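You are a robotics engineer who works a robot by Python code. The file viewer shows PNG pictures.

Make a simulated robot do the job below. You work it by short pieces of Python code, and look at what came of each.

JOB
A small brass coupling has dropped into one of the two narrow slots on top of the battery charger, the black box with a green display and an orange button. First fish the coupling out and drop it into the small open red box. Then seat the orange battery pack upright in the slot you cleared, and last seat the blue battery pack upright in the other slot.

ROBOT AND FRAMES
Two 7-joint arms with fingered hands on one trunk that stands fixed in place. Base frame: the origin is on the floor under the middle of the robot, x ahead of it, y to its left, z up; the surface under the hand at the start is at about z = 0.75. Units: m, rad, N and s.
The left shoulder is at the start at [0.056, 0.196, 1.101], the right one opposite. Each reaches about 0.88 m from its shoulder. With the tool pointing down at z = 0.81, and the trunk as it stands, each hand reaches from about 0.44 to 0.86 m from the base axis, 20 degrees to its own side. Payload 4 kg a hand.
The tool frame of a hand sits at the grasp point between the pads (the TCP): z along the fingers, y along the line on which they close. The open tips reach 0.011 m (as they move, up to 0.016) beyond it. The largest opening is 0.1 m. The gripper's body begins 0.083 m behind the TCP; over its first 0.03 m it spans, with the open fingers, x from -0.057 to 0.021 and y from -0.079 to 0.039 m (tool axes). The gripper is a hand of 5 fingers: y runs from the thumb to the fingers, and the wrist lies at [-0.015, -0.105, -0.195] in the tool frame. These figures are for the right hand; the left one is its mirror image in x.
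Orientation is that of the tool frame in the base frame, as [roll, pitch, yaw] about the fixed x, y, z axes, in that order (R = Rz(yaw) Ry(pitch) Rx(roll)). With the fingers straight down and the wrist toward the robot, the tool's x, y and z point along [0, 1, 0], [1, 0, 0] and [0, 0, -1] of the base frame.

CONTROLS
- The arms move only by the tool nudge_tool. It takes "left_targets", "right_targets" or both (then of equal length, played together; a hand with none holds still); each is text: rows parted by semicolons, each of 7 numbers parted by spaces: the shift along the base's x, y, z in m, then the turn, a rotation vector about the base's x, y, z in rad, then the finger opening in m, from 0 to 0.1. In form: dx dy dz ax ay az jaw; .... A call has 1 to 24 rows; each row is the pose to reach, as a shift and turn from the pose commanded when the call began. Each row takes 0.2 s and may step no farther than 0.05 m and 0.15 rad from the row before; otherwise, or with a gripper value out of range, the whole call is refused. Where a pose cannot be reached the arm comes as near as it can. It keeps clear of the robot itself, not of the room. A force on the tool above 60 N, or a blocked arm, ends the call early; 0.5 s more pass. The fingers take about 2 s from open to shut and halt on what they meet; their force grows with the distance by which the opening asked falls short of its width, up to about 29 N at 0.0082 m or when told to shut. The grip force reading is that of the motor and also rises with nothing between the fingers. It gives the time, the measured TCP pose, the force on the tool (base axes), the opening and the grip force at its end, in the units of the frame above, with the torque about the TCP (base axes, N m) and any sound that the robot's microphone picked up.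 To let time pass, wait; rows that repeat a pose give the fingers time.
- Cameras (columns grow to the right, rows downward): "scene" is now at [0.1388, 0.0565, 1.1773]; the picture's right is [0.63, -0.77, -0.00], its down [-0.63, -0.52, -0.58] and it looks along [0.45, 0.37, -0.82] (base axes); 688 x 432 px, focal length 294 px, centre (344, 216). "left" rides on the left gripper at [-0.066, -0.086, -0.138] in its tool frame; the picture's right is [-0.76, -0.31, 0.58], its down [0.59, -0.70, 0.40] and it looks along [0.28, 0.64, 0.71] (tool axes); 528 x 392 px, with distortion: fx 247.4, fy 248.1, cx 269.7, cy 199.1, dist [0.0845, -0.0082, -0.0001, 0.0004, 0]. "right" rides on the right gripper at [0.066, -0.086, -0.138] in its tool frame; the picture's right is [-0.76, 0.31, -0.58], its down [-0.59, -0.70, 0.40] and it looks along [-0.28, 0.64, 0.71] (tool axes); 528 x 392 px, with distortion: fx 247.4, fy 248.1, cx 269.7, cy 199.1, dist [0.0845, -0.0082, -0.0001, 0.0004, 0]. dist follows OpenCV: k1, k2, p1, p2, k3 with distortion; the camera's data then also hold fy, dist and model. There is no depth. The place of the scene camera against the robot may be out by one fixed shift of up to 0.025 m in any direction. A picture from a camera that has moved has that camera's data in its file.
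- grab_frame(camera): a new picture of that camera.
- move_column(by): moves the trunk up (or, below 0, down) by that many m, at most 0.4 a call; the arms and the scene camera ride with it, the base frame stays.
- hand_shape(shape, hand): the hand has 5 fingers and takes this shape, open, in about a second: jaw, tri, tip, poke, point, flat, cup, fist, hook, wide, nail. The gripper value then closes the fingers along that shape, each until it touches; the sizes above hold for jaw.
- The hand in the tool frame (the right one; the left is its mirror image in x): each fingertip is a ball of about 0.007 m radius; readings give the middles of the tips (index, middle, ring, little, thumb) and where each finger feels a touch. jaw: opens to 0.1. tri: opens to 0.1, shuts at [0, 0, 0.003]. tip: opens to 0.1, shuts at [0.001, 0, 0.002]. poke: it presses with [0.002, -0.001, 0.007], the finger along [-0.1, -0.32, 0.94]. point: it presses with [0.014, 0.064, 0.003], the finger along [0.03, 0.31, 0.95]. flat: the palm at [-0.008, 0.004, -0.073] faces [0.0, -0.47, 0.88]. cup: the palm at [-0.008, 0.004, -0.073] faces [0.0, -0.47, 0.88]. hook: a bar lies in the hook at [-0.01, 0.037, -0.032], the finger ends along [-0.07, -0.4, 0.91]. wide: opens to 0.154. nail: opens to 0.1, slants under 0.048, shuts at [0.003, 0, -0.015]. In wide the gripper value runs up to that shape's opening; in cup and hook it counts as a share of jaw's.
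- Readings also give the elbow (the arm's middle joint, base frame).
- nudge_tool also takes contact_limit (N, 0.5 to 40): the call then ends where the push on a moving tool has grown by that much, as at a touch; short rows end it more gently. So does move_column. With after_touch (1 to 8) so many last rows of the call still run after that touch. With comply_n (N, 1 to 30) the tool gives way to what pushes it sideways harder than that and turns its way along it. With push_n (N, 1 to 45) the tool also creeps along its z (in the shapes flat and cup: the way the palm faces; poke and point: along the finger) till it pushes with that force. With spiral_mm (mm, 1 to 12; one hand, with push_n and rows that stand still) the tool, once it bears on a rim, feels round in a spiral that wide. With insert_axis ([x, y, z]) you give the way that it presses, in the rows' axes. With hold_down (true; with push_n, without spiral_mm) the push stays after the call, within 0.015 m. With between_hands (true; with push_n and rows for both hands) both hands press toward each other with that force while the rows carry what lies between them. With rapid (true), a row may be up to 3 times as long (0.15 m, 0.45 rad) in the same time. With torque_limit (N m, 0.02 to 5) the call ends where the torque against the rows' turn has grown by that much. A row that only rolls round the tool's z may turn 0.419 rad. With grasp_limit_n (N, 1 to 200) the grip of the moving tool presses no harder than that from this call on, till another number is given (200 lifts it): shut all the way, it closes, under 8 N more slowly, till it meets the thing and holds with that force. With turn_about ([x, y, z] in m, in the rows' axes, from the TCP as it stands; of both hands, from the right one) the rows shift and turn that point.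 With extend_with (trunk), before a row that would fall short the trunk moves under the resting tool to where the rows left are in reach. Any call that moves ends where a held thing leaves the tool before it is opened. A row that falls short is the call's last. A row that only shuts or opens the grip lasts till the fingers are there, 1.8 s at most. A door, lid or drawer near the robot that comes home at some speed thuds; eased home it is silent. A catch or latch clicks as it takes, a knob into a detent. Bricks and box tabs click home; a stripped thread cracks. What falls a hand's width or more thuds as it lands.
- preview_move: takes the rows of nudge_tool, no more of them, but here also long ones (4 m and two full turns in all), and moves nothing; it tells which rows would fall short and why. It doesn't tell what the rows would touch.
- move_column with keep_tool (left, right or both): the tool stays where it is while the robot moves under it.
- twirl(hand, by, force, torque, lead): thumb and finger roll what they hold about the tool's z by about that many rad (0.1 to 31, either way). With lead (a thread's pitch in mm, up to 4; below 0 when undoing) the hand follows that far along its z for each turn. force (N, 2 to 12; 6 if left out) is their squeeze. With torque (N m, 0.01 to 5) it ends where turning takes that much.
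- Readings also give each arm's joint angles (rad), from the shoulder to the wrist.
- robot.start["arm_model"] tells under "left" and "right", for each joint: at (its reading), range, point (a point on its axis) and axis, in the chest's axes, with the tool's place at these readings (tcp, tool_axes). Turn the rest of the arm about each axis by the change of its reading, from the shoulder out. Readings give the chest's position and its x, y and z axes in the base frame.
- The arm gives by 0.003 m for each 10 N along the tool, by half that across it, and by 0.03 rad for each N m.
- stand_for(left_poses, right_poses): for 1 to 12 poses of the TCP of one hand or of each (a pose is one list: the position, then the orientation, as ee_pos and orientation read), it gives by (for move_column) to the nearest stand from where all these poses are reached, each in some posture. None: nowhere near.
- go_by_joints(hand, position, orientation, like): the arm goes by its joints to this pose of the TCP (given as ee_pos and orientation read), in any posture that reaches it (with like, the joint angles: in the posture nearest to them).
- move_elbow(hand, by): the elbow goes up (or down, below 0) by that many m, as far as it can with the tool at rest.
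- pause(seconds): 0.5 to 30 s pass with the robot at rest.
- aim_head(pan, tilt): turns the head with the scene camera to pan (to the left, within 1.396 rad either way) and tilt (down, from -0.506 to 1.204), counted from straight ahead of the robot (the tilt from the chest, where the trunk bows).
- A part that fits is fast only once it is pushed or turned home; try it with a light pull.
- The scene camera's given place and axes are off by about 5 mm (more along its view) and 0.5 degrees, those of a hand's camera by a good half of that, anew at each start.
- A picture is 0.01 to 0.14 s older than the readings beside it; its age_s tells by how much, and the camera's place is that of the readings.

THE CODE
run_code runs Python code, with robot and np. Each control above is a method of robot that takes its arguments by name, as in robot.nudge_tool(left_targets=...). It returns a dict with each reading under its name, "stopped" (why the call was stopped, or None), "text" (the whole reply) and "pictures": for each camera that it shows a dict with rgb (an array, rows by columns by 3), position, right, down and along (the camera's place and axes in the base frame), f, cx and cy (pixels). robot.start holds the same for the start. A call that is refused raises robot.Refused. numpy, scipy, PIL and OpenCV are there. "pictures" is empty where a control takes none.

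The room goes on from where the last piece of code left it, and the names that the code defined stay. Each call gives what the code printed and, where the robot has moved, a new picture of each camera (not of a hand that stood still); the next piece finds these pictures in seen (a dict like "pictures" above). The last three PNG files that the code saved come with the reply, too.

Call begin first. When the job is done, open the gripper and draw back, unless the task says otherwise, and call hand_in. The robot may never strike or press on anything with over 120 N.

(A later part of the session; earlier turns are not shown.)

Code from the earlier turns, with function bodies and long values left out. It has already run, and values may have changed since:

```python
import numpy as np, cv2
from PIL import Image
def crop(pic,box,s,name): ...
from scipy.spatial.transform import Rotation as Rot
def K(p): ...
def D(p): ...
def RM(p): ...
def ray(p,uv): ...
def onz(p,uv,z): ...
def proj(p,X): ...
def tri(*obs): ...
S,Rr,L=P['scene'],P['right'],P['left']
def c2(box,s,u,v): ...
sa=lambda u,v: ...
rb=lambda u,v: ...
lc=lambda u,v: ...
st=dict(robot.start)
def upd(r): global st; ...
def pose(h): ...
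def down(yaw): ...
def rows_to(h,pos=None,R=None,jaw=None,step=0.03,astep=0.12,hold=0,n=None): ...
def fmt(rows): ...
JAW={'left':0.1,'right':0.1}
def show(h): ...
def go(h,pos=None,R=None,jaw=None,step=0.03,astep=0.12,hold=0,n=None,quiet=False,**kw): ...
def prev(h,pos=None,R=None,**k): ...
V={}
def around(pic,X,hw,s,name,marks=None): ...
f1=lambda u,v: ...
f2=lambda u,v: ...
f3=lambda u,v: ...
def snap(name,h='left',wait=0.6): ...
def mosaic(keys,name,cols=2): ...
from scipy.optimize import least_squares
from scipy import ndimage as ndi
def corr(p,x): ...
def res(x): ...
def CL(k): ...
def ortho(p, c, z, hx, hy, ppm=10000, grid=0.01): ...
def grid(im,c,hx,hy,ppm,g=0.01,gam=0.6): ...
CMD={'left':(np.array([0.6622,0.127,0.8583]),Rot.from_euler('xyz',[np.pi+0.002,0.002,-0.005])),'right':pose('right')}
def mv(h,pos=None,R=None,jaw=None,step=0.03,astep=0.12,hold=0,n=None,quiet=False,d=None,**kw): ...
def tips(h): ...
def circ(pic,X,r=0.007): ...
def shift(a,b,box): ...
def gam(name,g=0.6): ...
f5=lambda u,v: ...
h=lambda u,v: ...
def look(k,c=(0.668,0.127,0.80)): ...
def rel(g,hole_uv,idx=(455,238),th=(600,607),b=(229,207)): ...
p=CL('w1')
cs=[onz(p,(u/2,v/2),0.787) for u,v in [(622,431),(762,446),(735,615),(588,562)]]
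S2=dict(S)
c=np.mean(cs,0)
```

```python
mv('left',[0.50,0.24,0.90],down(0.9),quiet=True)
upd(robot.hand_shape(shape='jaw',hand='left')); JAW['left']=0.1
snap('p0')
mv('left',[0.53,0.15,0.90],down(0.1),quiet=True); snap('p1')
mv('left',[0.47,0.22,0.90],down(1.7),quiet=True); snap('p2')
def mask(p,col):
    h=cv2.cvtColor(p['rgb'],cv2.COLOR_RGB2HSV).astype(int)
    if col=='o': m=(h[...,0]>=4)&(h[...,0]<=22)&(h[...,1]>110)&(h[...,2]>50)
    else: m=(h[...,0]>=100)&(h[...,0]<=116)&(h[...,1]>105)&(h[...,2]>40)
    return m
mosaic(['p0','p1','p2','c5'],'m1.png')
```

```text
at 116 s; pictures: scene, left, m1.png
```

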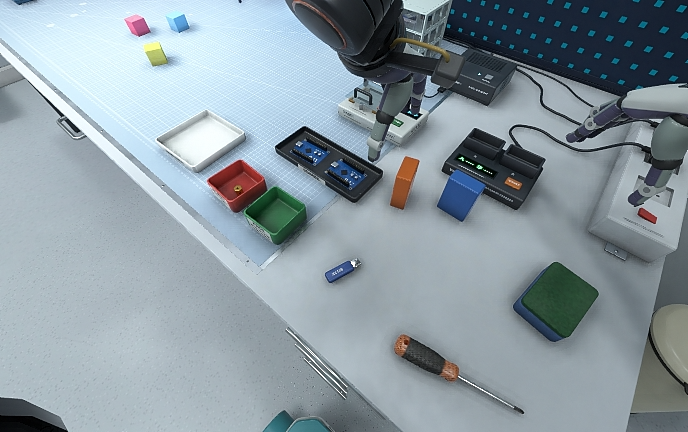

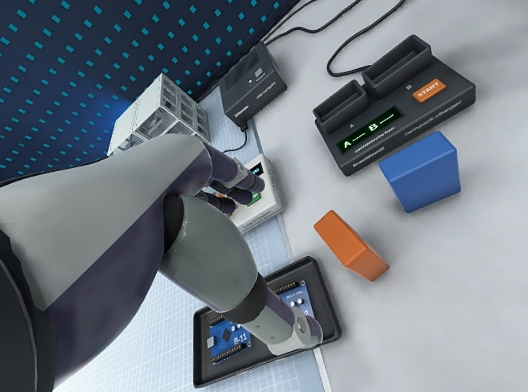

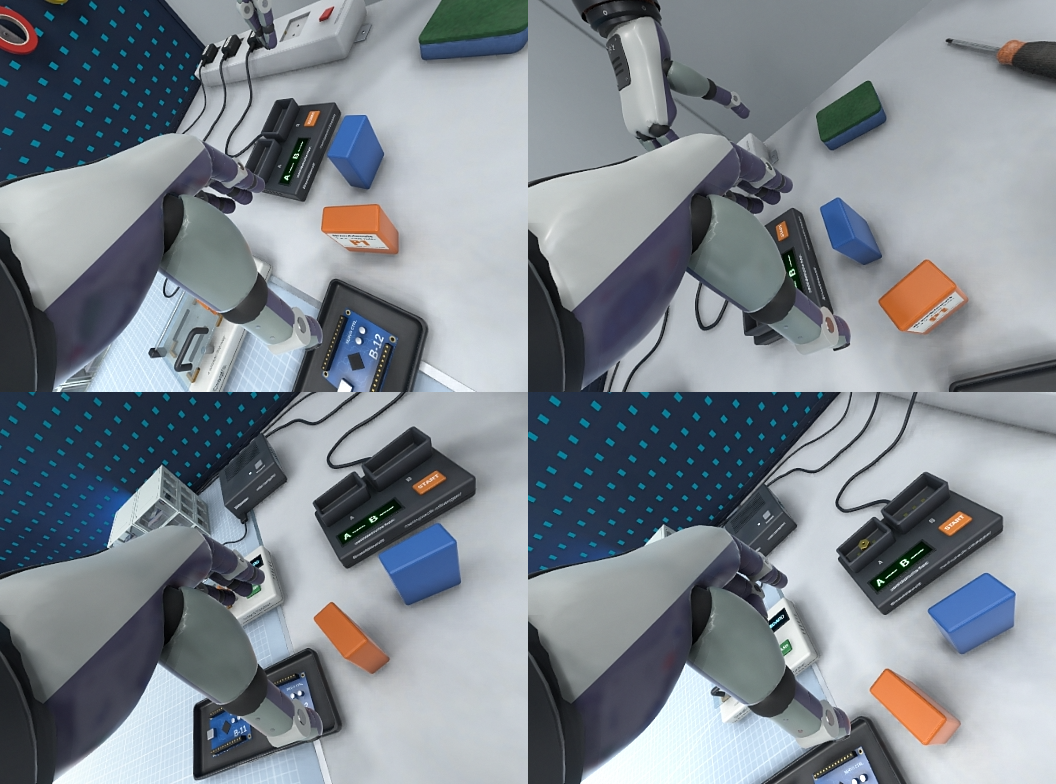

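```python
import itertools
def boxpts(x,r=0.0):
    cx,cy,yaw,Lh,W,zt,zb=x[:7]
    R=Rot.from_euler('z',yaw)
    c=np.array([[a*(Lh/2-r),b*(W/2-r),z] for a in(-1,1) for b in(-1,1) for z in (zb+r,zt-r)])
    return R.apply(c)+[cx,cy,0]
def blob(p,col,X):
    m=mask(p,col); m=ndi.binary_opening(m,iterations=1); lab,n=ndi.label(m); u,v=proj(p,X)[0]
    best=None
    for l in range(1,n+1):
        yy,xx=np.nonzero(lab==l)
        if len(yy)<150: continue
        d=np.min(np.hypot(xx-u,yy-v))
        if best is None or d<best[0]: best=(d,l)
    yy,xx=np.nonzero(ndi.binary_dilation(lab==best[1])&mask(p,col)); return np.c_[xx,yy].astype(float)
ang=np.linspace(0,2*np.pi,72,endpoint=False); DIR=np.c_[np.cos(ang),np.sin(ang)]
SPH=np.array([[np.cos(a)*np.cos(b),np.sin(a)*np.cos(b),np.sin(b)] for a in np.linspace(0,2*np.pi,12,endpoint=False) for b in np.linspace(-np.pi/2,np.pi/2,7)])
def fitbox(pics,col,x0,r=0.003):
    sup=[(blob(p,col,[x0[0],x0[1],x0[5]-0.005])@DIR.T).max(0)+0.3 for p in pics]
    def f(x):
        pts=(boxpts(x,r)[:,None]+r*SPH[None]).reshape(-1,3)
        return np.concatenate([(proj(p,pts)@DIR.T).max(0)-s for p,s in zip(pics,sup)])
    s=least_squares(f,x0,loss='soft_l1',x_scale=[1e-3,1e-3,.03,1e-3,1e-3,1e-3,1e-3],diff_step=1e-4)
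    print(s.x,'rms',np.sqrt((s.fun.reshape(len(pics),-1)**2).mean(1))); return s.x
OR=fitbox([CL(k) for k in ['p0','p1','p2','c5','w0']],'o',[0.46,0.185,0.3,0.052,0.026,0.815,0.752])
BL=fitbox([CL(k) for k in ['p0','p1','c5','c6','c7','t6','t12']],'b',[0.52,0.10,1.6,0.052,0.026,0.815,0.752])
tiles=[]
for k in ['p0','p1','p2','c5']:
    p=CL(k); im=np.array(Image.fromarray(p['rgb']).crop((270,100,490,370)).resize((660,810),Image.BICUBIC))
    for x in (OR,BL):
        q=(proj(p,boxpts(x))+.5-[270,100])*3
        for i,j in itertools.combinations(range(8),2):
            if (i^j) in (1,2,4): cv2.line(im,tuple(q[i].round().astype(int)),tuple(q[j].round().astype(int)),(0,255,0),1,cv2.LINE_AA)
    tiles.append(im)
Image.fromarray(np.hstack(tiles[:2])).save('a.png'); Image.fromarray(np.hstack(tiles[2:])).save('b.png')
```

```text
[0.4875 0.1931 0.2672 0.0501 0.0238 0.8332 0.7534] rms [2.4625 5.867  0.6236 5.5725 0.7619]
[0.5225 0.1065 1.5257 0.0514 0.0251 0.8306 0.7527] rms [1.6756 0.5466 0.4855 0.4736 2.4941 2.6268 3.6379]
at 116 s; pictures: a.png, b.png
```

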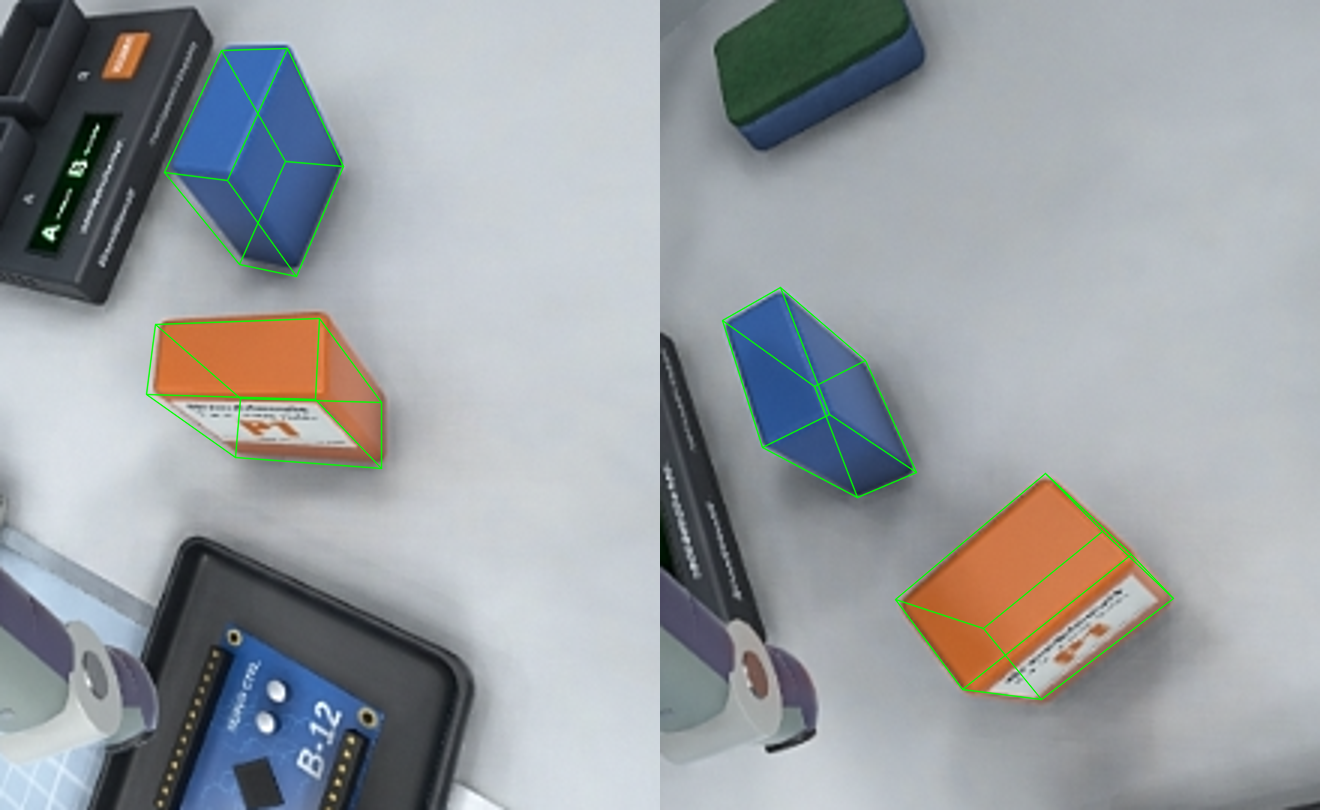

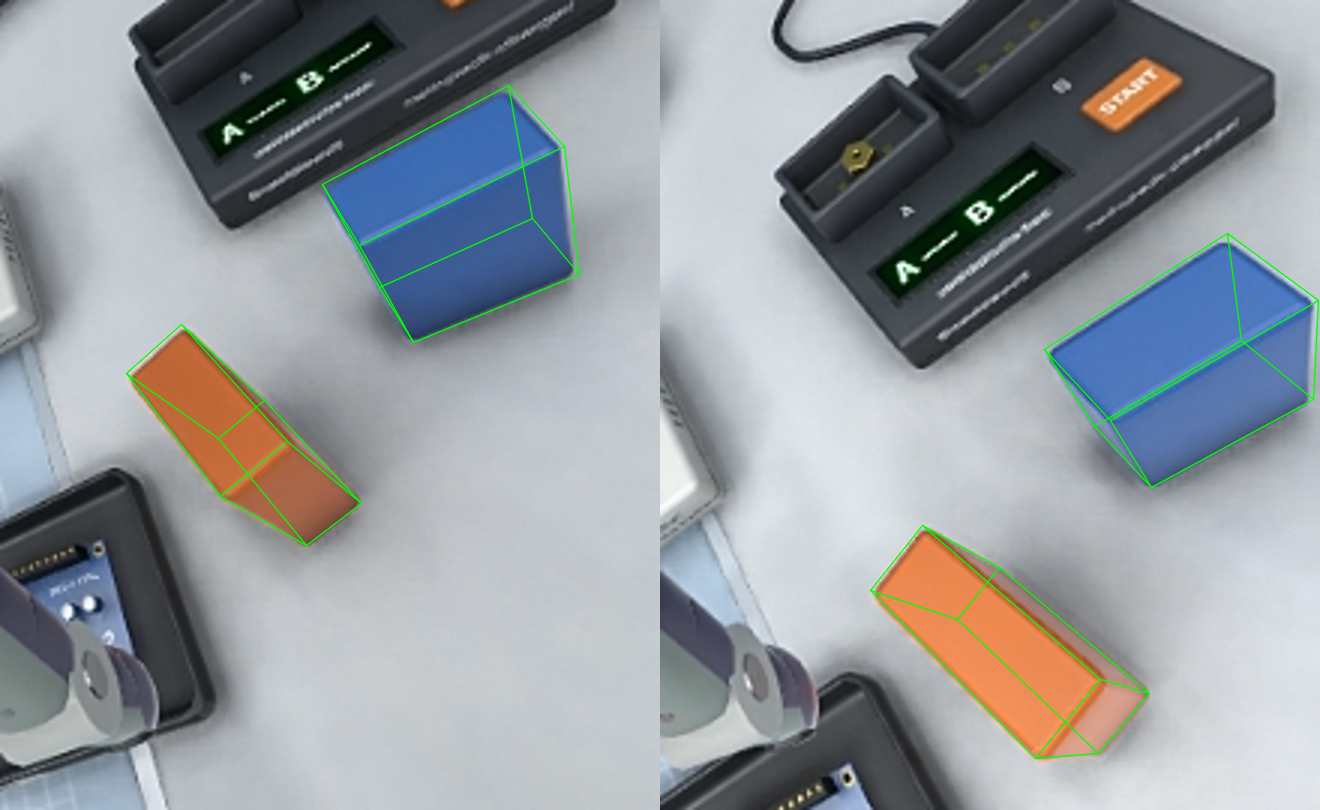

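```python
mv('right',[0.61,-0.12,0.91],down(2.7),quiet=True)
mv('left',[0.4875,0.1931,0.89],down(0.267),quiet=True)
upd(robot.hand_shape(shape='tri',hand='left')); print(st['left_fingertips'])
mv('left',[0.4875,0.1931,0.865],jaw=0.05,hold=6); print(st['left_fingertips'])
snap('g0')
def wire(p,xs,box,s,name):
    im=np.array(Image.fromarray(p['rgb']).crop(box).resize(((box[2]-box[0])*s,(box[3]-box[1])*s),Image.BICUBIC))
    for x in xs:
        q=(proj(p,boxpts(x) if len(x)==7 else x)+.5-np.array(box[:2]))*s
        for i,j in itertools.combinations(range(8),2):
            if (i^j) in (1,2,4): cv2.line(im,tuple(q[i].round().astype(int)),tuple(q[j].round().astype(int)),(0,255,0),1,cv2.LINE_AA)
    Image.fromarray(im).save(name)
wire(CL('g0'),[OR],(200,150,400,350),5,'a.png')
for P_ in ([0.6647,0.1316,0.85],[0.6647,0.0596,0.85]): prev('left',P_,down(np.pi/2))
```

```text
[[-0.0084, 0.0547, 0.0004], [0.009, 0.0569, 0.0038], [0.0237, -0.0149, -0.0366], [0.0349, -0.0134, -0.0402], [0.0, -0.0583, 0.0037]]
left pos [0.4883, 0.193, 0.8659] ori [-3.141, 0.001, 0.265] F [0.2, 0.5, 0.0] M [0.02, -0.01, -0.03] w 0.0501 grip 0.1 stop None
    ["left joints allow a turn about the tool's z of: [1.571, -0.349]"]
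[[-0.0094, 0.0304, 0.0035], [0.0082, 0.0305, 0.0038], [0.024, -0.0173, -0.0412], [0.033, -0.0165, -0.0491], [0.0002, -0.0317, 0.0032]]
left hand would fall short: row 11 (row 11: joint 1, 2 at its end (1 is at the shoulder); short by 0.006 m and 0.035 rad; another posture of the arm reaches the last pose; with extend_with the robot looks for a place from which the rows are in reach)
left fingertips at the last pose, as now bent (base frame): [[0.696, 0.122, 0.845], [0.696, 0.14, 0.845], [0.647, 0.155, 0.89], [0.648, 0.164, 0.898], [0.631, 0.131, 0.846]]
left hand would fall short: row 9, 10, 11 (row 9: joint 1, 2 at its end (1 is at the shoulder); short by 0.007 m and 0.035 rad; another posture of the arm reaches the last pose; with extend_with the robot looks for a place from which the rows are in reach)
left fingertips at the last pose, as now bent (base frame): [[0.696, 0.05, 0.845], [0.696, 0.068, 0.845], [0.647, 0.083, 0.89], [0.648, 0.092, 0.898], [0.631, 0.059, 0.846]]
at 123 s; pictures: scene, right, left, a.png
```

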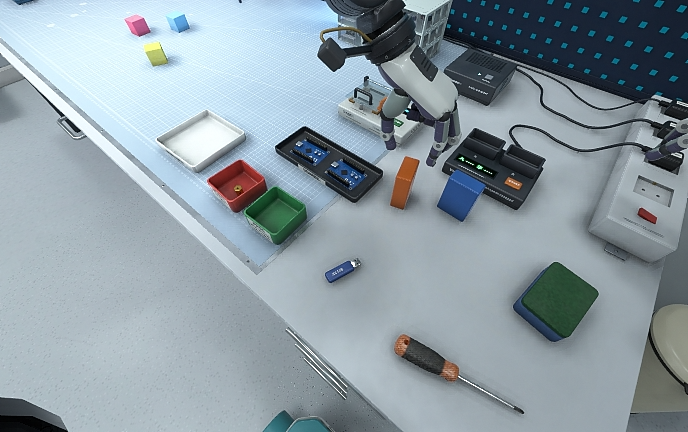

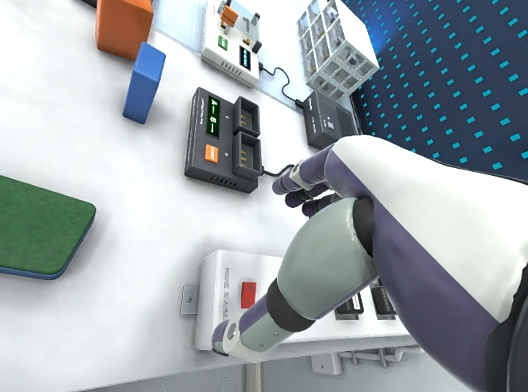

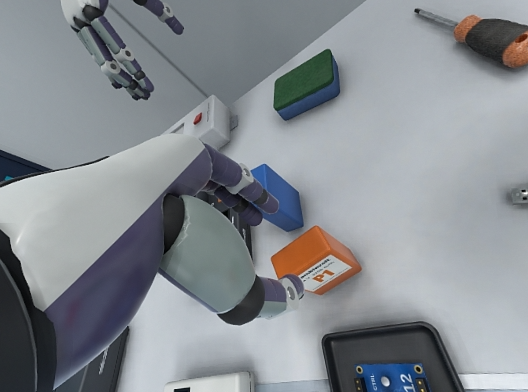

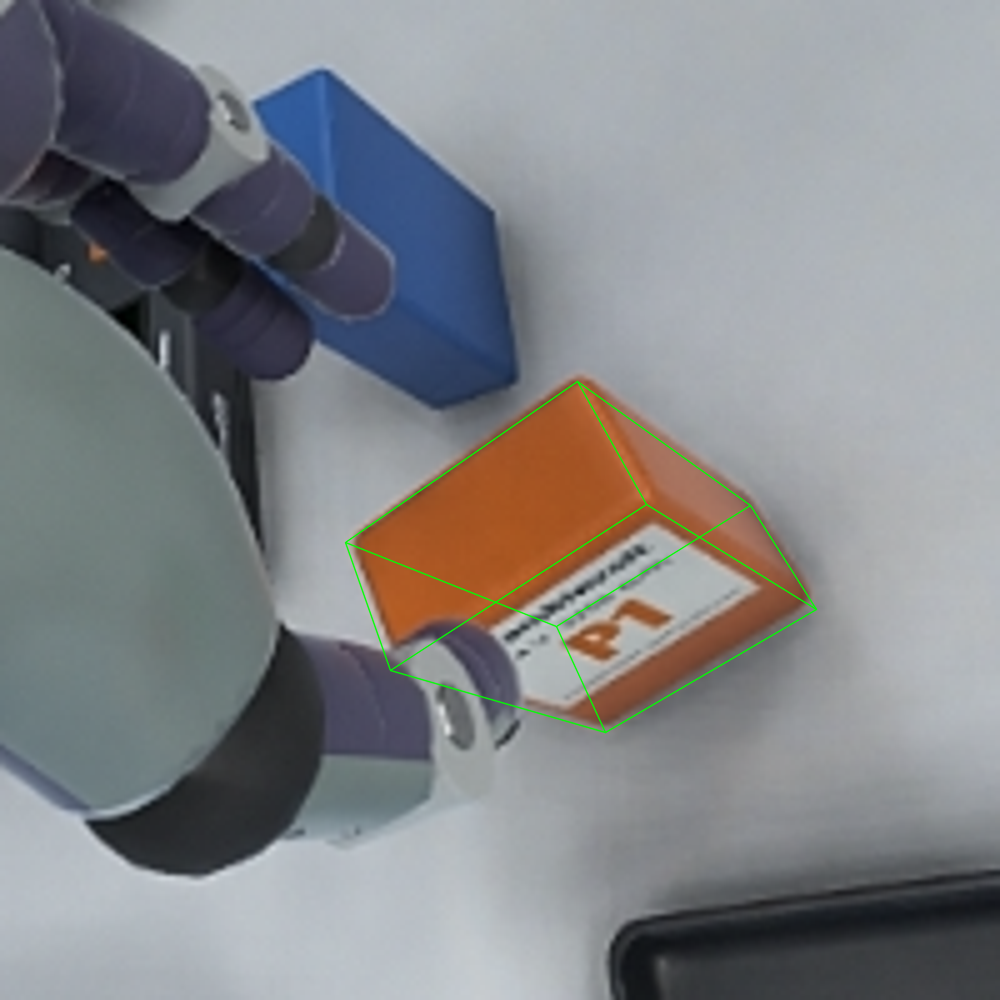

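```python
print(st['left_joint angles'],st['left_elbow'],st['trunk travel left (down, up)'],st['chest position'])
print(robot.stand_for(left_poses=[[0.6647,0.1316,0.85,np.pi,0,np.pi/2],[0.6647,0.0596,0.85,np.pi,0,np.pi/2],[0.6647,0.0596,0.90,np.pi,0,np.pi/2],[0.5225,0.1065,0.815,np.pi,0,1.526],[0.4875,0.1931,0.815,np.pi,0,0.267]])['text'])
prev('left',[0.4875,0.1931,0.815],down(0.267))
```

```text
[-0.939, 2.122, 0.785, 1.906, 2.25, -0.675, -0.888] [0.2388, 0.4763, 1.1769] [-0.301, 0.446] [0.0376, 0.0, 1.1049]
by: 0.0
every row is in reach
left fingertips at the last pose, as now bent (base frame): [[0.486, 0.159, 0.81], [0.504, 0.164, 0.81], [0.505, 0.215, 0.855], [0.514, 0.217, 0.863], [0.478, 0.225, 0.811]]
at 123 s; pictures: scene
```

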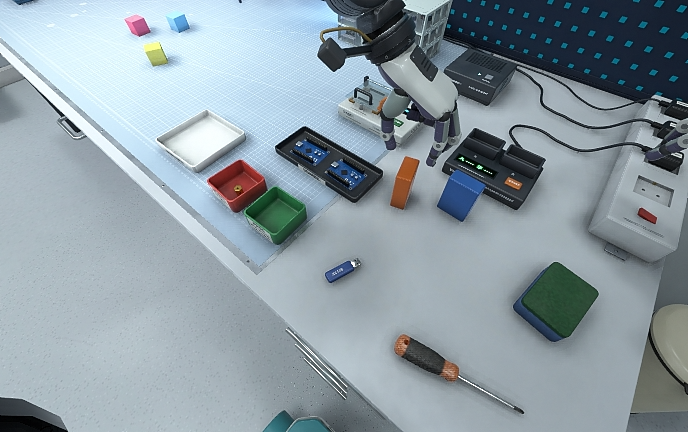

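```python
mv('left',[0.50,0.22,0.96],quiet=True)
r=upd(robot.move_elbow(hand='left',by=-0.2)); show('left')
print(st['left_joint angles'],st['left_elbow']); print([l for l in r['text'].split('\n') if not l.startswith(('left_','right_','chest','head','trunk'))])
for P_ in ([0.6647,0.1316,0.85],[0.6647,0.0596,0.85]): prev('left',P_,down(np.pi/2))
prev('left',[0.4875,0.1931,0.815],down(0.267))
```

```text
left pos [0.4981, 0.2203, 0.9606] ori [-3.141, 0.001, 0.265] F [-0.9, 0.8, 0.3] M [-0.01, -0.08, -0.01] w 0.0492 grip 0.1 stop None
[-1.114, 1.993, 1.321, 1.826, 2.135, -1.089, -0.744] [0.2181, 0.4962, 1.1467]
['time_s: 125.7', 'left hand out of reach, approached as far as the arm can: row 1']
left hand would fall short: row 11 (row 11: joint 1, 2 at its end (1 is at the shoulder); short by 0.008 m and 0.035 rad; another posture of the arm reaches the last pose; with extend_with the robot looks for a place from which the rows are in reach)
left fingertips at the last pose, as now bent (base frame): [[0.698, 0.122, 0.845], [0.698, 0.14, 0.845], [0.649, 0.155, 0.89], [0.65, 0.164, 0.898], [0.633, 0.131, 0.846]]
left hand would fall short: row 10, 11 (row 10: joint 1, 2 at its end (1 is at the shoulder); short by 0.024 m and 0.122 rad; another posture of the arm reaches the last pose; with extend_with the robot looks for a place from which the rows are in reach)
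left fingertips at the last pose, as now bent (base frame): [[0.698, 0.05, 0.845], [0.698, 0.068, 0.845], [0.649, 0.083, 0.89], [0.65, 0.092, 0.898], [0.633, 0.059, 0.846]]
every row is in reach
left fingertips at the last pose, as now bent (base frame): [[0.489, 0.159, 0.81], [0.506, 0.164, 0.81], [0.508, 0.215, 0.855], [0.517, 0.216, 0.863], [0.48, 0.224, 0.811]]
at 126 s; pictures: scene, left
```

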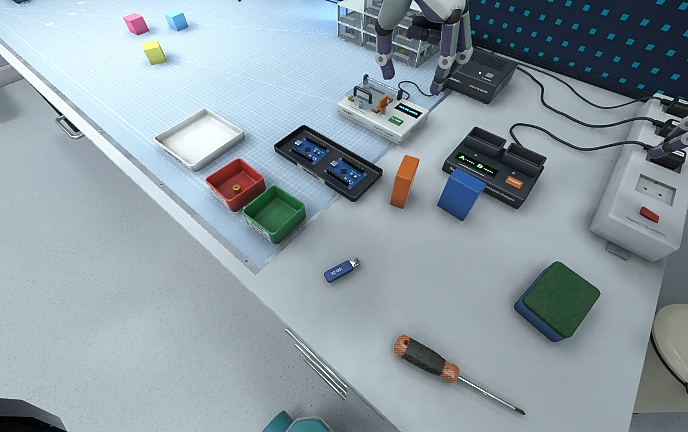

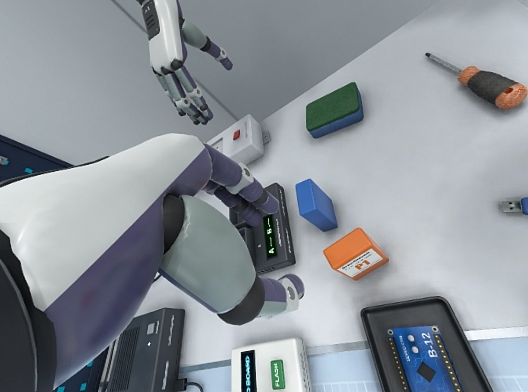

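```python
mv('left',[0.484,0.394,1.095],down(1.0),quiet=False)
AM=robot.start['arm_model']['left']
def fk(q):
    pts=np.array(AM['point']+[AM['tcp']],float); ax=np.array(AM['axis'],float)
    for i in range(7):
        R=Rot.from_rotvec(ax[i]/np.linalg.norm(ax[i])*(q[i]-AM['at'][i]))
        pts[i+1:]=R.apply(pts[i+1:]-pts[i])+pts[i]
        if i<6: ax[i+1:]=R.apply(ax[i+1:])
    return np.array(st['chest position'])+pts@np.array(st['chest axes'])
q0=np.array(st['left_joint angles']); q1=np.array(AM['at']); print(q0)
for t in np.linspace(0,1,6): F=fk(q0+(q1-q0)*t); print(F[3],F[5],F[7])
```

```text
left pos [0.4833, 0.3952, 1.0951] ori [3.141, 0.003, 0.99] F [-0.1, 0.2, -0.2] M [0.01, -0.01, 0.01] w 0.0492 grip 0.0 stop None
    ["left joints allow a turn about the tool's z of: [1.92, -3.142]"]
[-0.562  1.742  1.133  1.714  1.939 -1.356 -0.236]
[0.1214 0.53   1.1575] [0.4036 0.4659 1.2898] [0.4827 0.3952 1.0948]
[0.0876 0.5387 1.1262] [0.3605 0.5021 1.2857] [0.4472 0.4527 1.0874]
[0.0814 0.5398 1.0824] [0.3393 0.5182 1.2676] [0.4284 0.478  1.0683]
[0.1055 0.5329 1.0423] [0.343  0.5087 1.2527] [0.4332 0.4721 1.0532]
[0.1544 0.5177 1.0213] [0.3627 0.4716 1.2574] [0.4568 0.4412 1.0587]
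[0.2155 0.4947 1.0303] [0.3801 0.4089 1.2888] [0.4851 0.3939 1.0937]
at 128 s; pictures: scene, left
```

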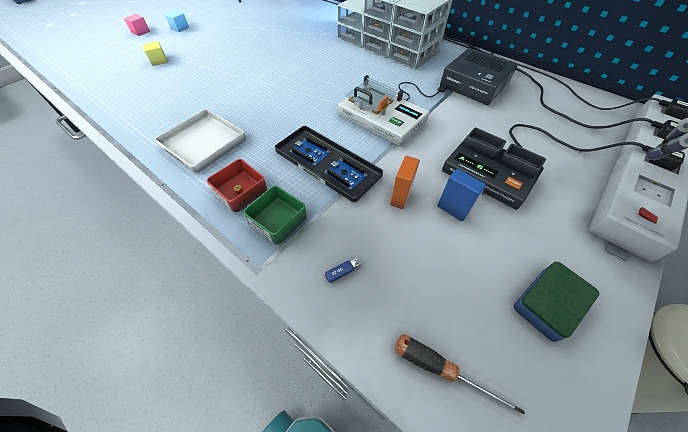

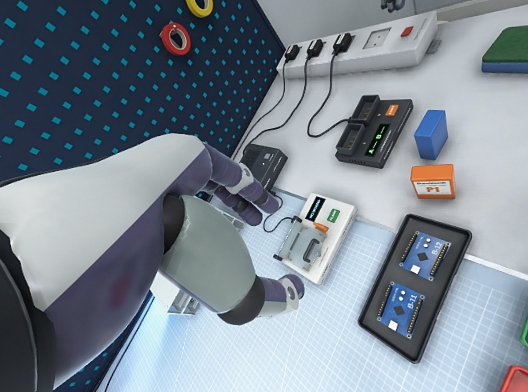

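```python
r=upd(robot.go_by_joints(hand='left',position=[0.484,0.394,1.095],orientation=[np.pi,0,np.pi/2],like=list(map(float,q1)))); show('left'); print(st['left_joint angles'])
CMD['left']=(np.array([0.484,0.394,1.095]),down(np.pi/2))
mv('left',[0.4875,0.1931,0.90],down(0.267)); print(st['left_joint angles'],st['left_elbow'])
for P_ in ([0.6647,0.1316,0.85],[0.6647,0.0596,0.85]): prev('left',P_,down(np.pi/2))
prev('left',[0.4875,0.1931,0.815],down(0.267))
```

```text
left pos [0.4839, 0.3941, 1.0947] ori [3.139, 0.0, 1.568] F [0.1, -0.5, -0.2] M [-0.02, 0.01, -0.04] w 0.0492 grip 0.1 stop None
[1.299, 1.318, -0.517, 1.918, 1.377, -1.672, 0.464]
left pos [0.4856, 0.1945, 0.9003] ori [-3.14, 0.001, 0.27] F [0.2, -0.5, -0.2] M [0.0, 0.03, 0.01] w 0.0492 grip 0.1 stop None
    ["left joints allow a turn about the tool's z of: [2.618, -3.142]"]
[1.03, 1.007, -0.728, 1.922, 1.67, -1.367, -0.552] [0.2268, 0.4754, 0.9965]
every row is in reach
left fingertips at the last pose, as now bent (base frame): [[0.699, 0.121, 0.846], [0.699, 0.139, 0.846], [0.65, 0.154, 0.891], [0.651, 0.163, 0.898], [0.634, 0.13, 0.847]]
every row is in reach
left fingertips at the last pose, as now bent (base frame): [[0.699, 0.049, 0.846], [0.699, 0.067, 0.846], [0.65, 0.082, 0.891], [0.651, 0.091, 0.898], [0.634, 0.058, 0.847]]
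every row is in reach
left fingertips at the last pose, as now bent (base frame): [[0.489, 0.158, 0.811], [0.506, 0.163, 0.811], [0.508, 0.214, 0.856], [0.517, 0.216, 0.863], [0.481, 0.224, 0.812]]
at 135 s; pictures: scene, left
```

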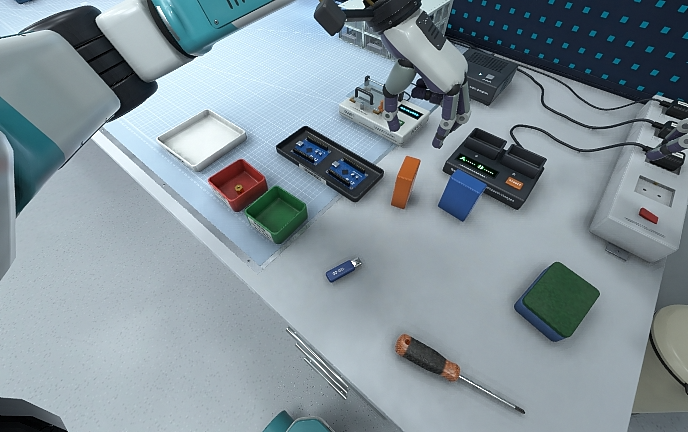

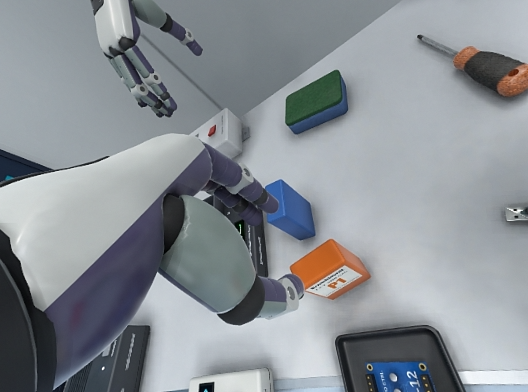

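```python
mv('left',[0.4880,0.1925,0.85],step=0.015,quiet=True)
mv('left',[0.4880,0.1925,0.815],step=0.005,contact_limit=2)
snap('g1'); print(tips('left'))
wire(CL('g1'),[OR],(200,150,400,350),5,'a.png')
```

```text
left pos [0.4877, 0.1923, 0.8161] ori [3.141, 0.002, 0.266] F [-0.2, 0.7, 0.1] M [0.04, -0.04, 0.02] w 0.0492 grip 0.0 stop None
    ["left joints allow a turn about the tool's z of: [2.793, -3.142]"]
[[0.4876 0.1591 0.8117]
 [0.5047 0.1629 0.8124]
 [0.5063 0.2151 0.8573]
 [0.5146 0.2164 0.8637]
 [0.4793 0.2241 0.8132]]
at 139 s; pictures: scene, left, a.png
```

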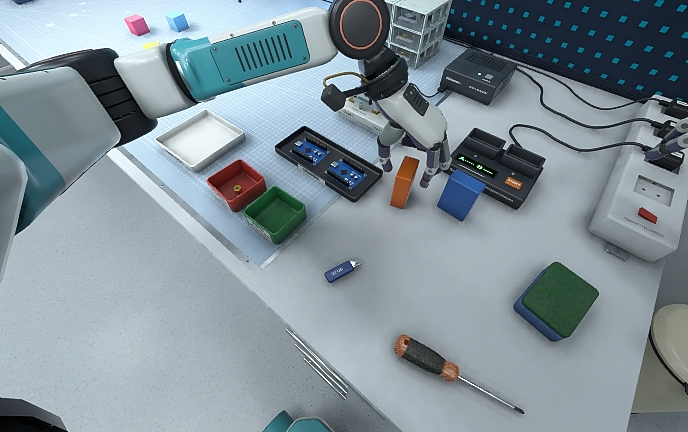

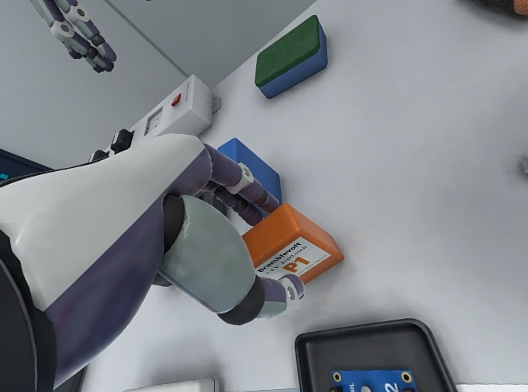

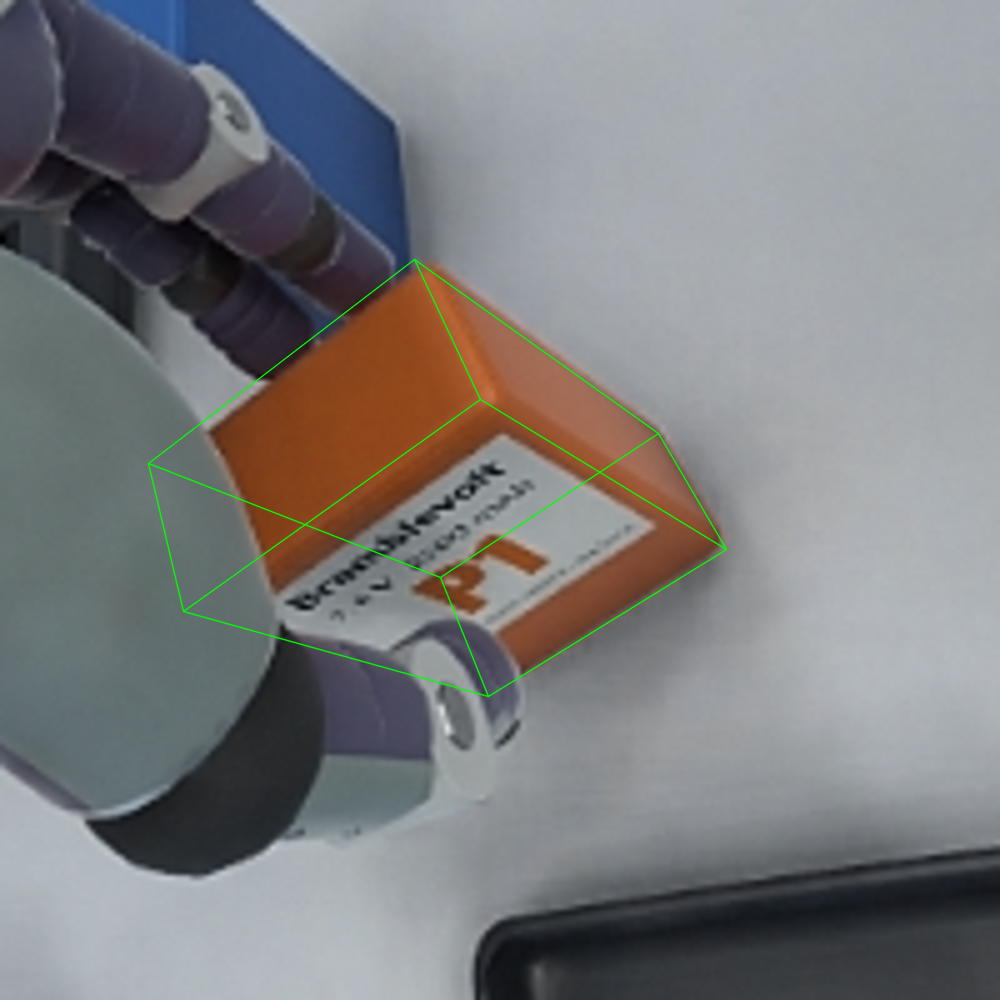

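```python
mv('left',jaw=0.032,hold=3,quiet=True)
mv('left',jaw=0.0,hold=3,grasp_limit_n=16)
print(st['left_fingertips'])
snap('g2')
mv('left',d=[0,0,0.02],step=0.005)
snap('g3'); print([l for l in st['text'].split('\n') if 'touch' in l or 'left_mean' in l])
box=(200,150,400,350)
Image.fromarray(np.hstack([np.array(Image.fromarray(V[k]['rgb']).crop((220,170,370,320)).resize((750,750),Image.BICUBIC)) for k in ['g2','g3']])).save('a.png')
```

```text
left pos [0.4876, 0.1921, 0.8141] ori [3.14, 0.001, 0.269] F [-0.6, -0.8, 0.0] M [-0.06, 0.02, 0.02] w 0.0203 grip 15.7 stop None
    ['left_touch: [[-0.008, 0.0133, 0.0042], [0.0079, 0.0119, 0.0037], -, -, [-0.0008, -0.0131, 0.0032]]', "left joints allow a turn about the tool's z of: [2.793, -3.142]"]
[[-0.0081, 0.0168, 0.0039], [0.0078, 0.0169, 0.0041], [0.0222, -0.0186, -0.049], [0.0304, -0.0186, -0.0581], [-0.0008, -0.0184, 0.0028]]
left pos [0.4901, 0.1943, 0.835] ori [-3.141, 0.001, 0.269] F [0.2, 0.3, -0.4] M [0.01, 0.01, 0.0] w 0.0199 grip 15.5 stop None
    ['left_touch: [[-0.0077, 0.0131, 0.0041], [0.008, 0.0134, 0.0036], -, -, [0.0002, -0.013, 0.003]]', "left joints allow a turn about the tool's z of: [2.618, -3.142]"]
['left_mean force: [0.03, -0.4, -1.34]', 'left_touch: [[-0.0077, 0.0126, 0.004], [0.009, 0.0129, 0.0033], -, -, [-0.0001, -0.0134, 0.0031]]']
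at 145 s; pictures: scene, left, a.png
```

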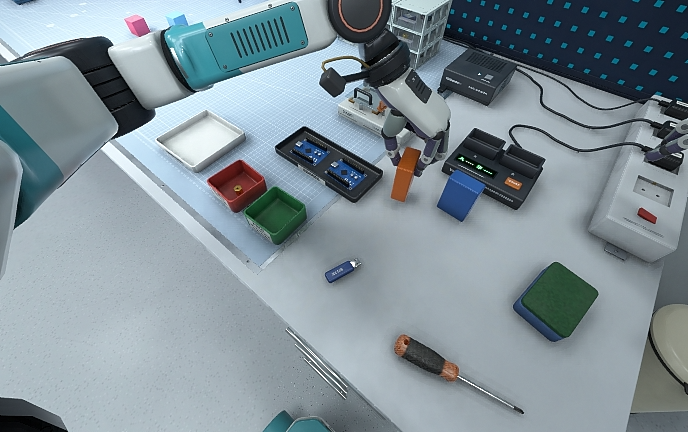

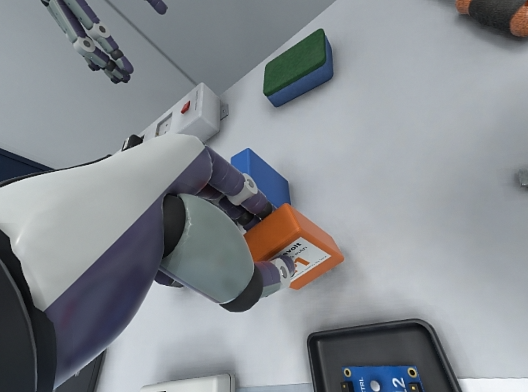

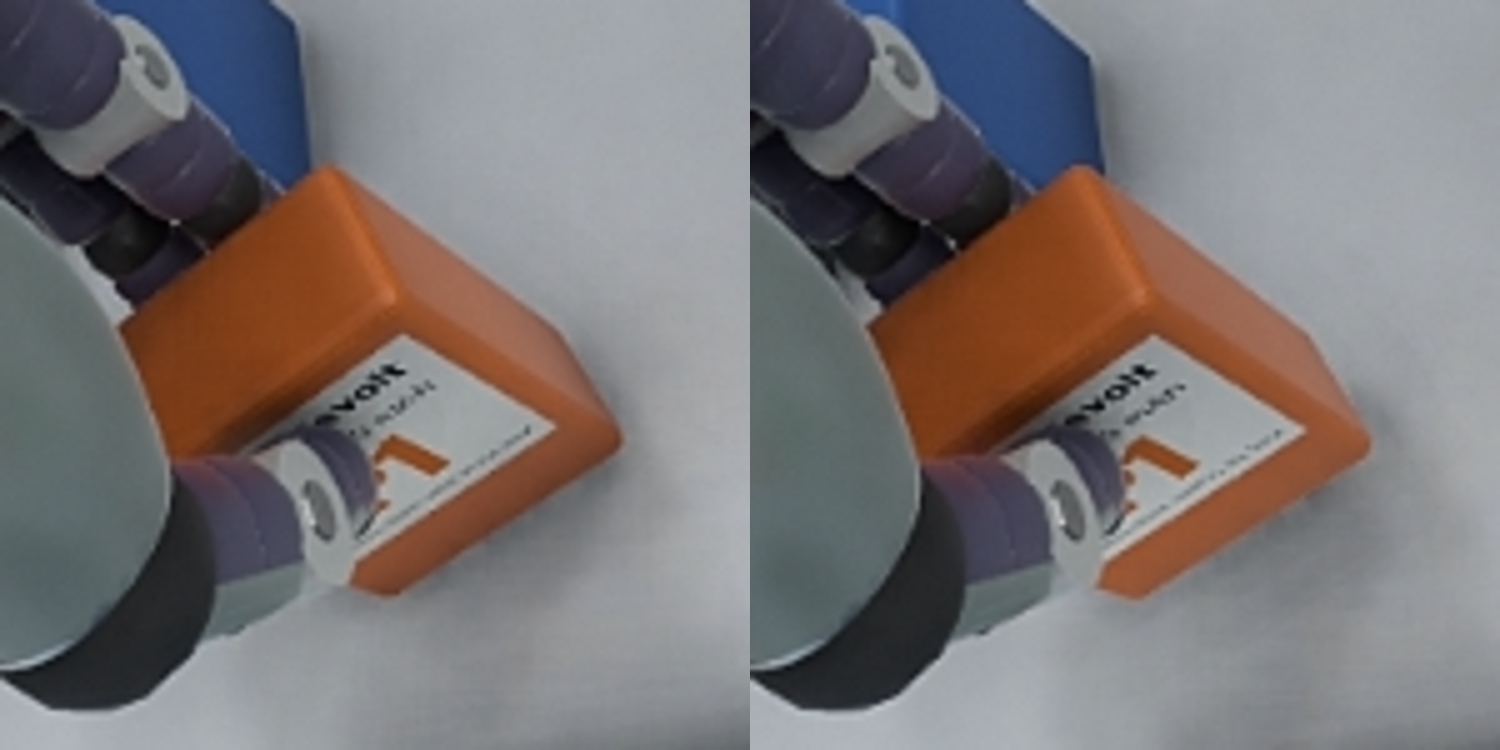

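```python
mv('left',[0.488,0.1925,0.92],step=0.02,quiet=True)
mv('left',[0.6647,0.1316,0.92],down(np.pi/2),step=0.015,astep=0.1,quiet=True)
mv('left',[0.6647,0.1316,0.888],step=0.008,contact_limit=3)
snap('h0'); snap('rh0','right'); show('left')
b=(230,170,430,330)
Image.fromarray(V['h0']['rgb']).crop(b).resize((1200,960),Image.BICUBIC).save('a.png'); gam('a.png',0.75)
around(V['rh0'],[0.6647,0.12,0.83],50,8,'b.png')
```

```text
left pos [0.6651, 0.1304, 0.8896] ori [-3.139, -0.001, 1.568] F [-0.2, 0.2, -1.0] M [-0.01, 0.0, -0.01] w 0.0206 grip 16.4 stop None
    ['left_touch: [[-0.0088, 0.0131, 0.004], [0.0089, 0.0126, 0.0044], -, -, [0.0002, -0.013, 0.0033]]', "left joints allow a turn about the tool's z of: [1.92, -1.92]"]
left pos [0.6654, 0.1309, 0.8894] ori [-3.139, -0.001, 1.568] F [-0.2, -1.3, -1.5] M [-0.02, 0.01, 0.03] w 0.0206 grip 16.0 stop None
b.png (209, 57, 309, 157) 8
at 155 s; pictures: scene, left, a.png, b.png
```

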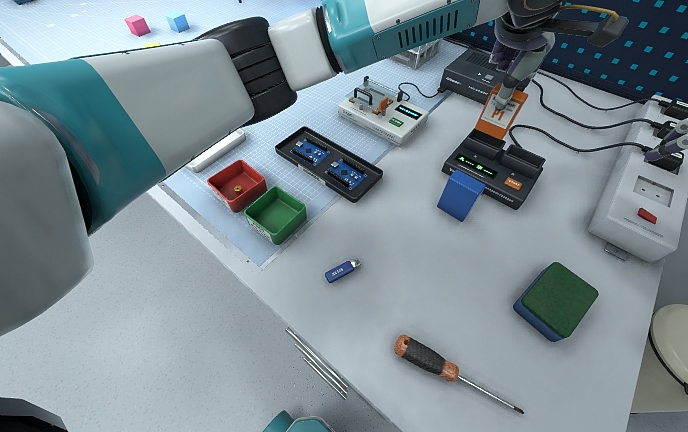

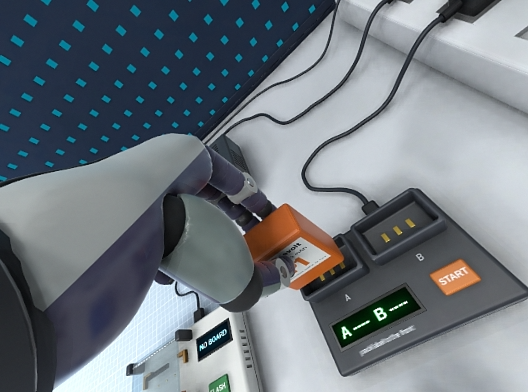

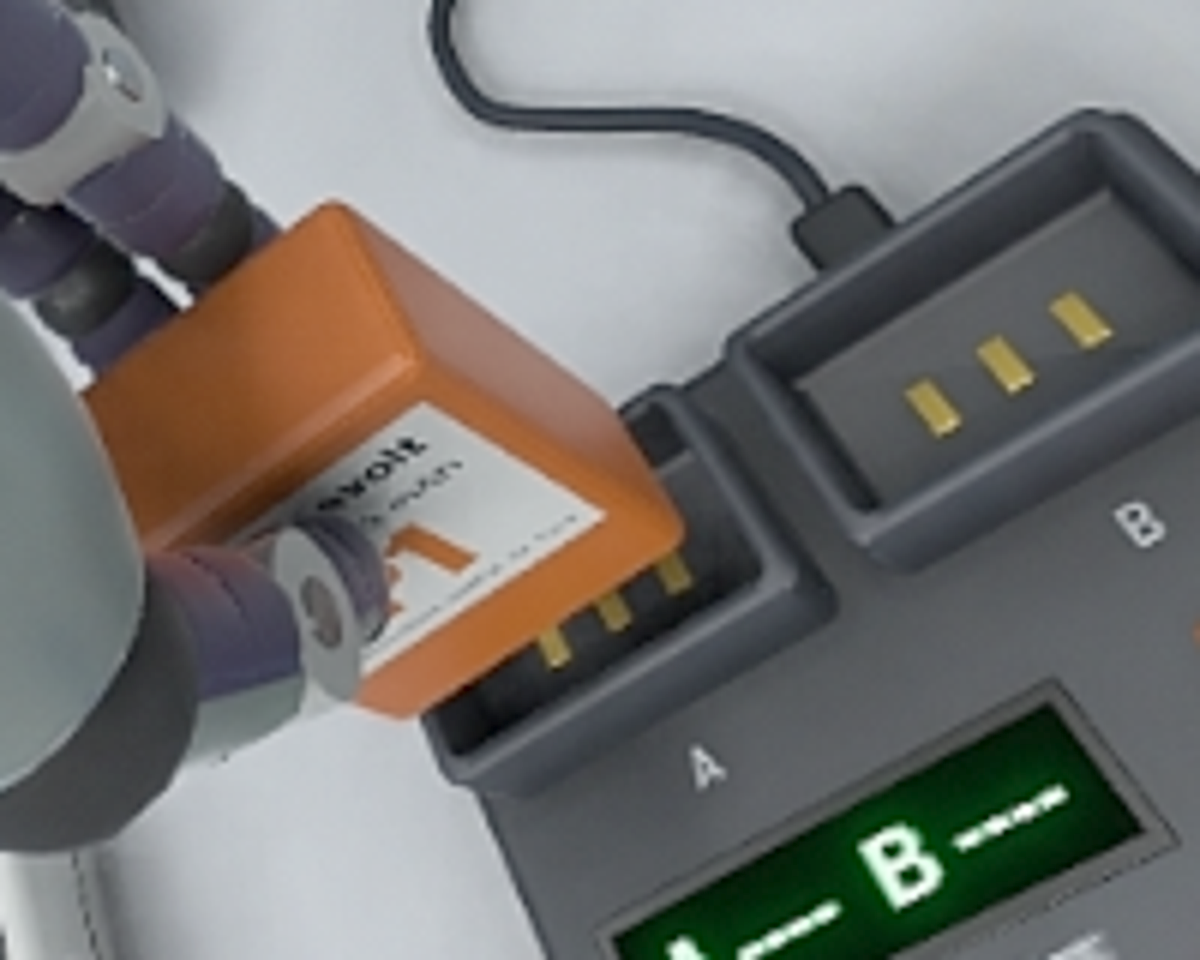

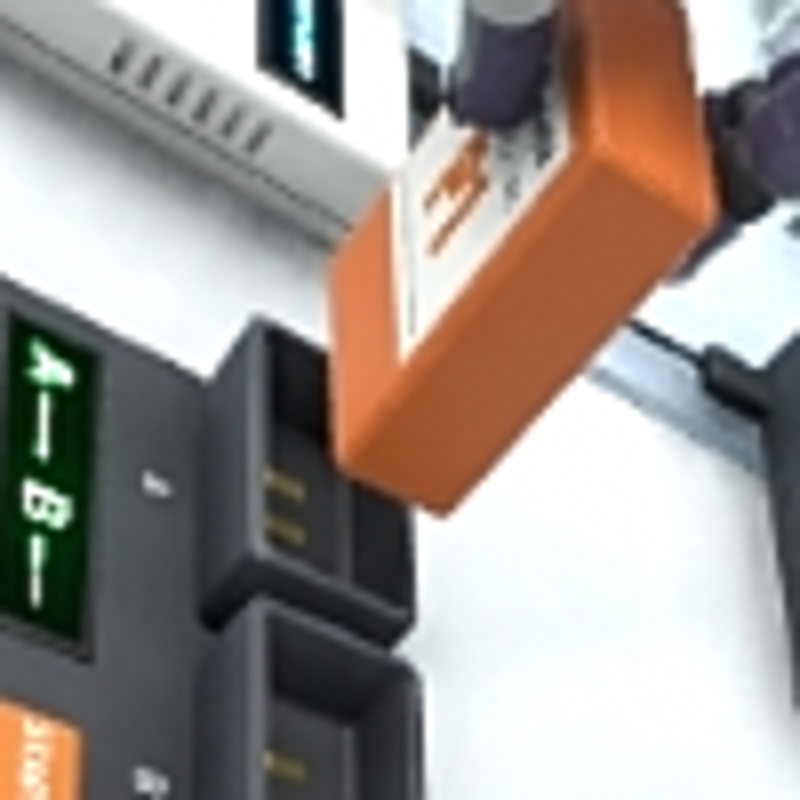

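```python
p=CL('h0'); q=lambda u,v:c2((230,170),6,u,v)
zb=p['tp'][2]-0.0625
C=[onz(p,q(*uv),zb) for uv in [(692,538),(398,724),(617,408)]]; print(C,'centre',(C[1]+C[2])/2,'L',C[1]-C[0],'W',C[2]-C[0])
print('top',[onz(p,q(*uv),zb+0.078) for uv in [(415,362),(333,195)]])
B=[onz(p,q(*uv),0.789) for uv in [(933,408),(1005,365),(1082,319)]]; print('B',B)
print('A,B letters',onz(p,q(706,768),0.7847),onz(p,q(1140,525),0.7847))
print('A contact near ends',[onz(p,q(*uv),0.789) for uv in [(558,665),(618,627),(680,589)]])
```

```text
[array([0.6537, 0.105 , 0.827 ]), array([0.6534, 0.1568, 0.827 ]), array([0.6756, 0.1047, 0.827 ])] centre [0.6645 0.1308 0.827 ] L [-0.0003  0.0518  0.    ] W [ 0.0219 -0.0003  0.    ]
top [array([0.6535, 0.1044, 0.905 ]), array([0.6773, 0.1043, 0.905 ])]
B [array([0.6661, 0.0704, 0.789 ]), array([0.6661, 0.0585, 0.789 ]), array([0.6662, 0.0462, 0.789 ])]
A,B letters [0.6389 0.1302 0.7847] [0.6394 0.0584 0.7847]
A contact near ends [array([0.6621, 0.143 , 0.789 ]), array([0.6623, 0.1308, 0.789 ]), array([0.6623, 0.1186, 0.789 ])]
at 155 s; pictures: none, as the robot has not moved
```

```python
mv('left',d=[0,-0.0003,-0.042],step=0.002,contact_limit=4)
snap('h1'); snap('rh1','right'); show('left'); print([l for l in st['text'].split('\n') if 'left_mean' in l])
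Image.fromarray(V['h1']['rgb']).crop((230,170,430,330)).resize((1200,960),Image.BICUBIC).save('a.png'); gam('a.png',0.75)
around(V['rh1'],[0.6647,0.12,0.82],50,8,'b.png')
```

```text
left pos [0.6654, 0.1296, 0.8492] ori [-3.139, -0.001, 1.568] F [-0.7, -1.2, 0.4] M [-0.03, 0.0, 0.0] w 0.0208 grip 15.6 stop stopped in row 22 (left hand): the force on the tool changed by as much as was asked; the commanded pose now lies on the row's line, as far along as the tool got
    ['left_touch: [[-0.0078, 0.0123, 0.0039], [0.0089, 0.0123, 0.0029], -, -, [0.0012, -0.0133, 0.0034]]', "left joints allow a turn about the tool's z of: [1.92, -1.92]", "stopped in row 22 (left hand): the force on the tool changed by as much as was asked; the commanded pose now lies on the row's line, as far along as the tool got"]
left pos [0.6643, 0.1295, 0.8483] ori [-3.141, -0.001, 1.568] F [-0.8, -0.2, 0.7] M [-0.01, -0.02, 0.02] w 0.0208 grip 15.8 stop None
['left_mean force: [-0.2, 0.05, 0.41]']
b.png (205, 63, 305, 163) 8
at 161 s; pictures: scene, left, a.png, b.png
```

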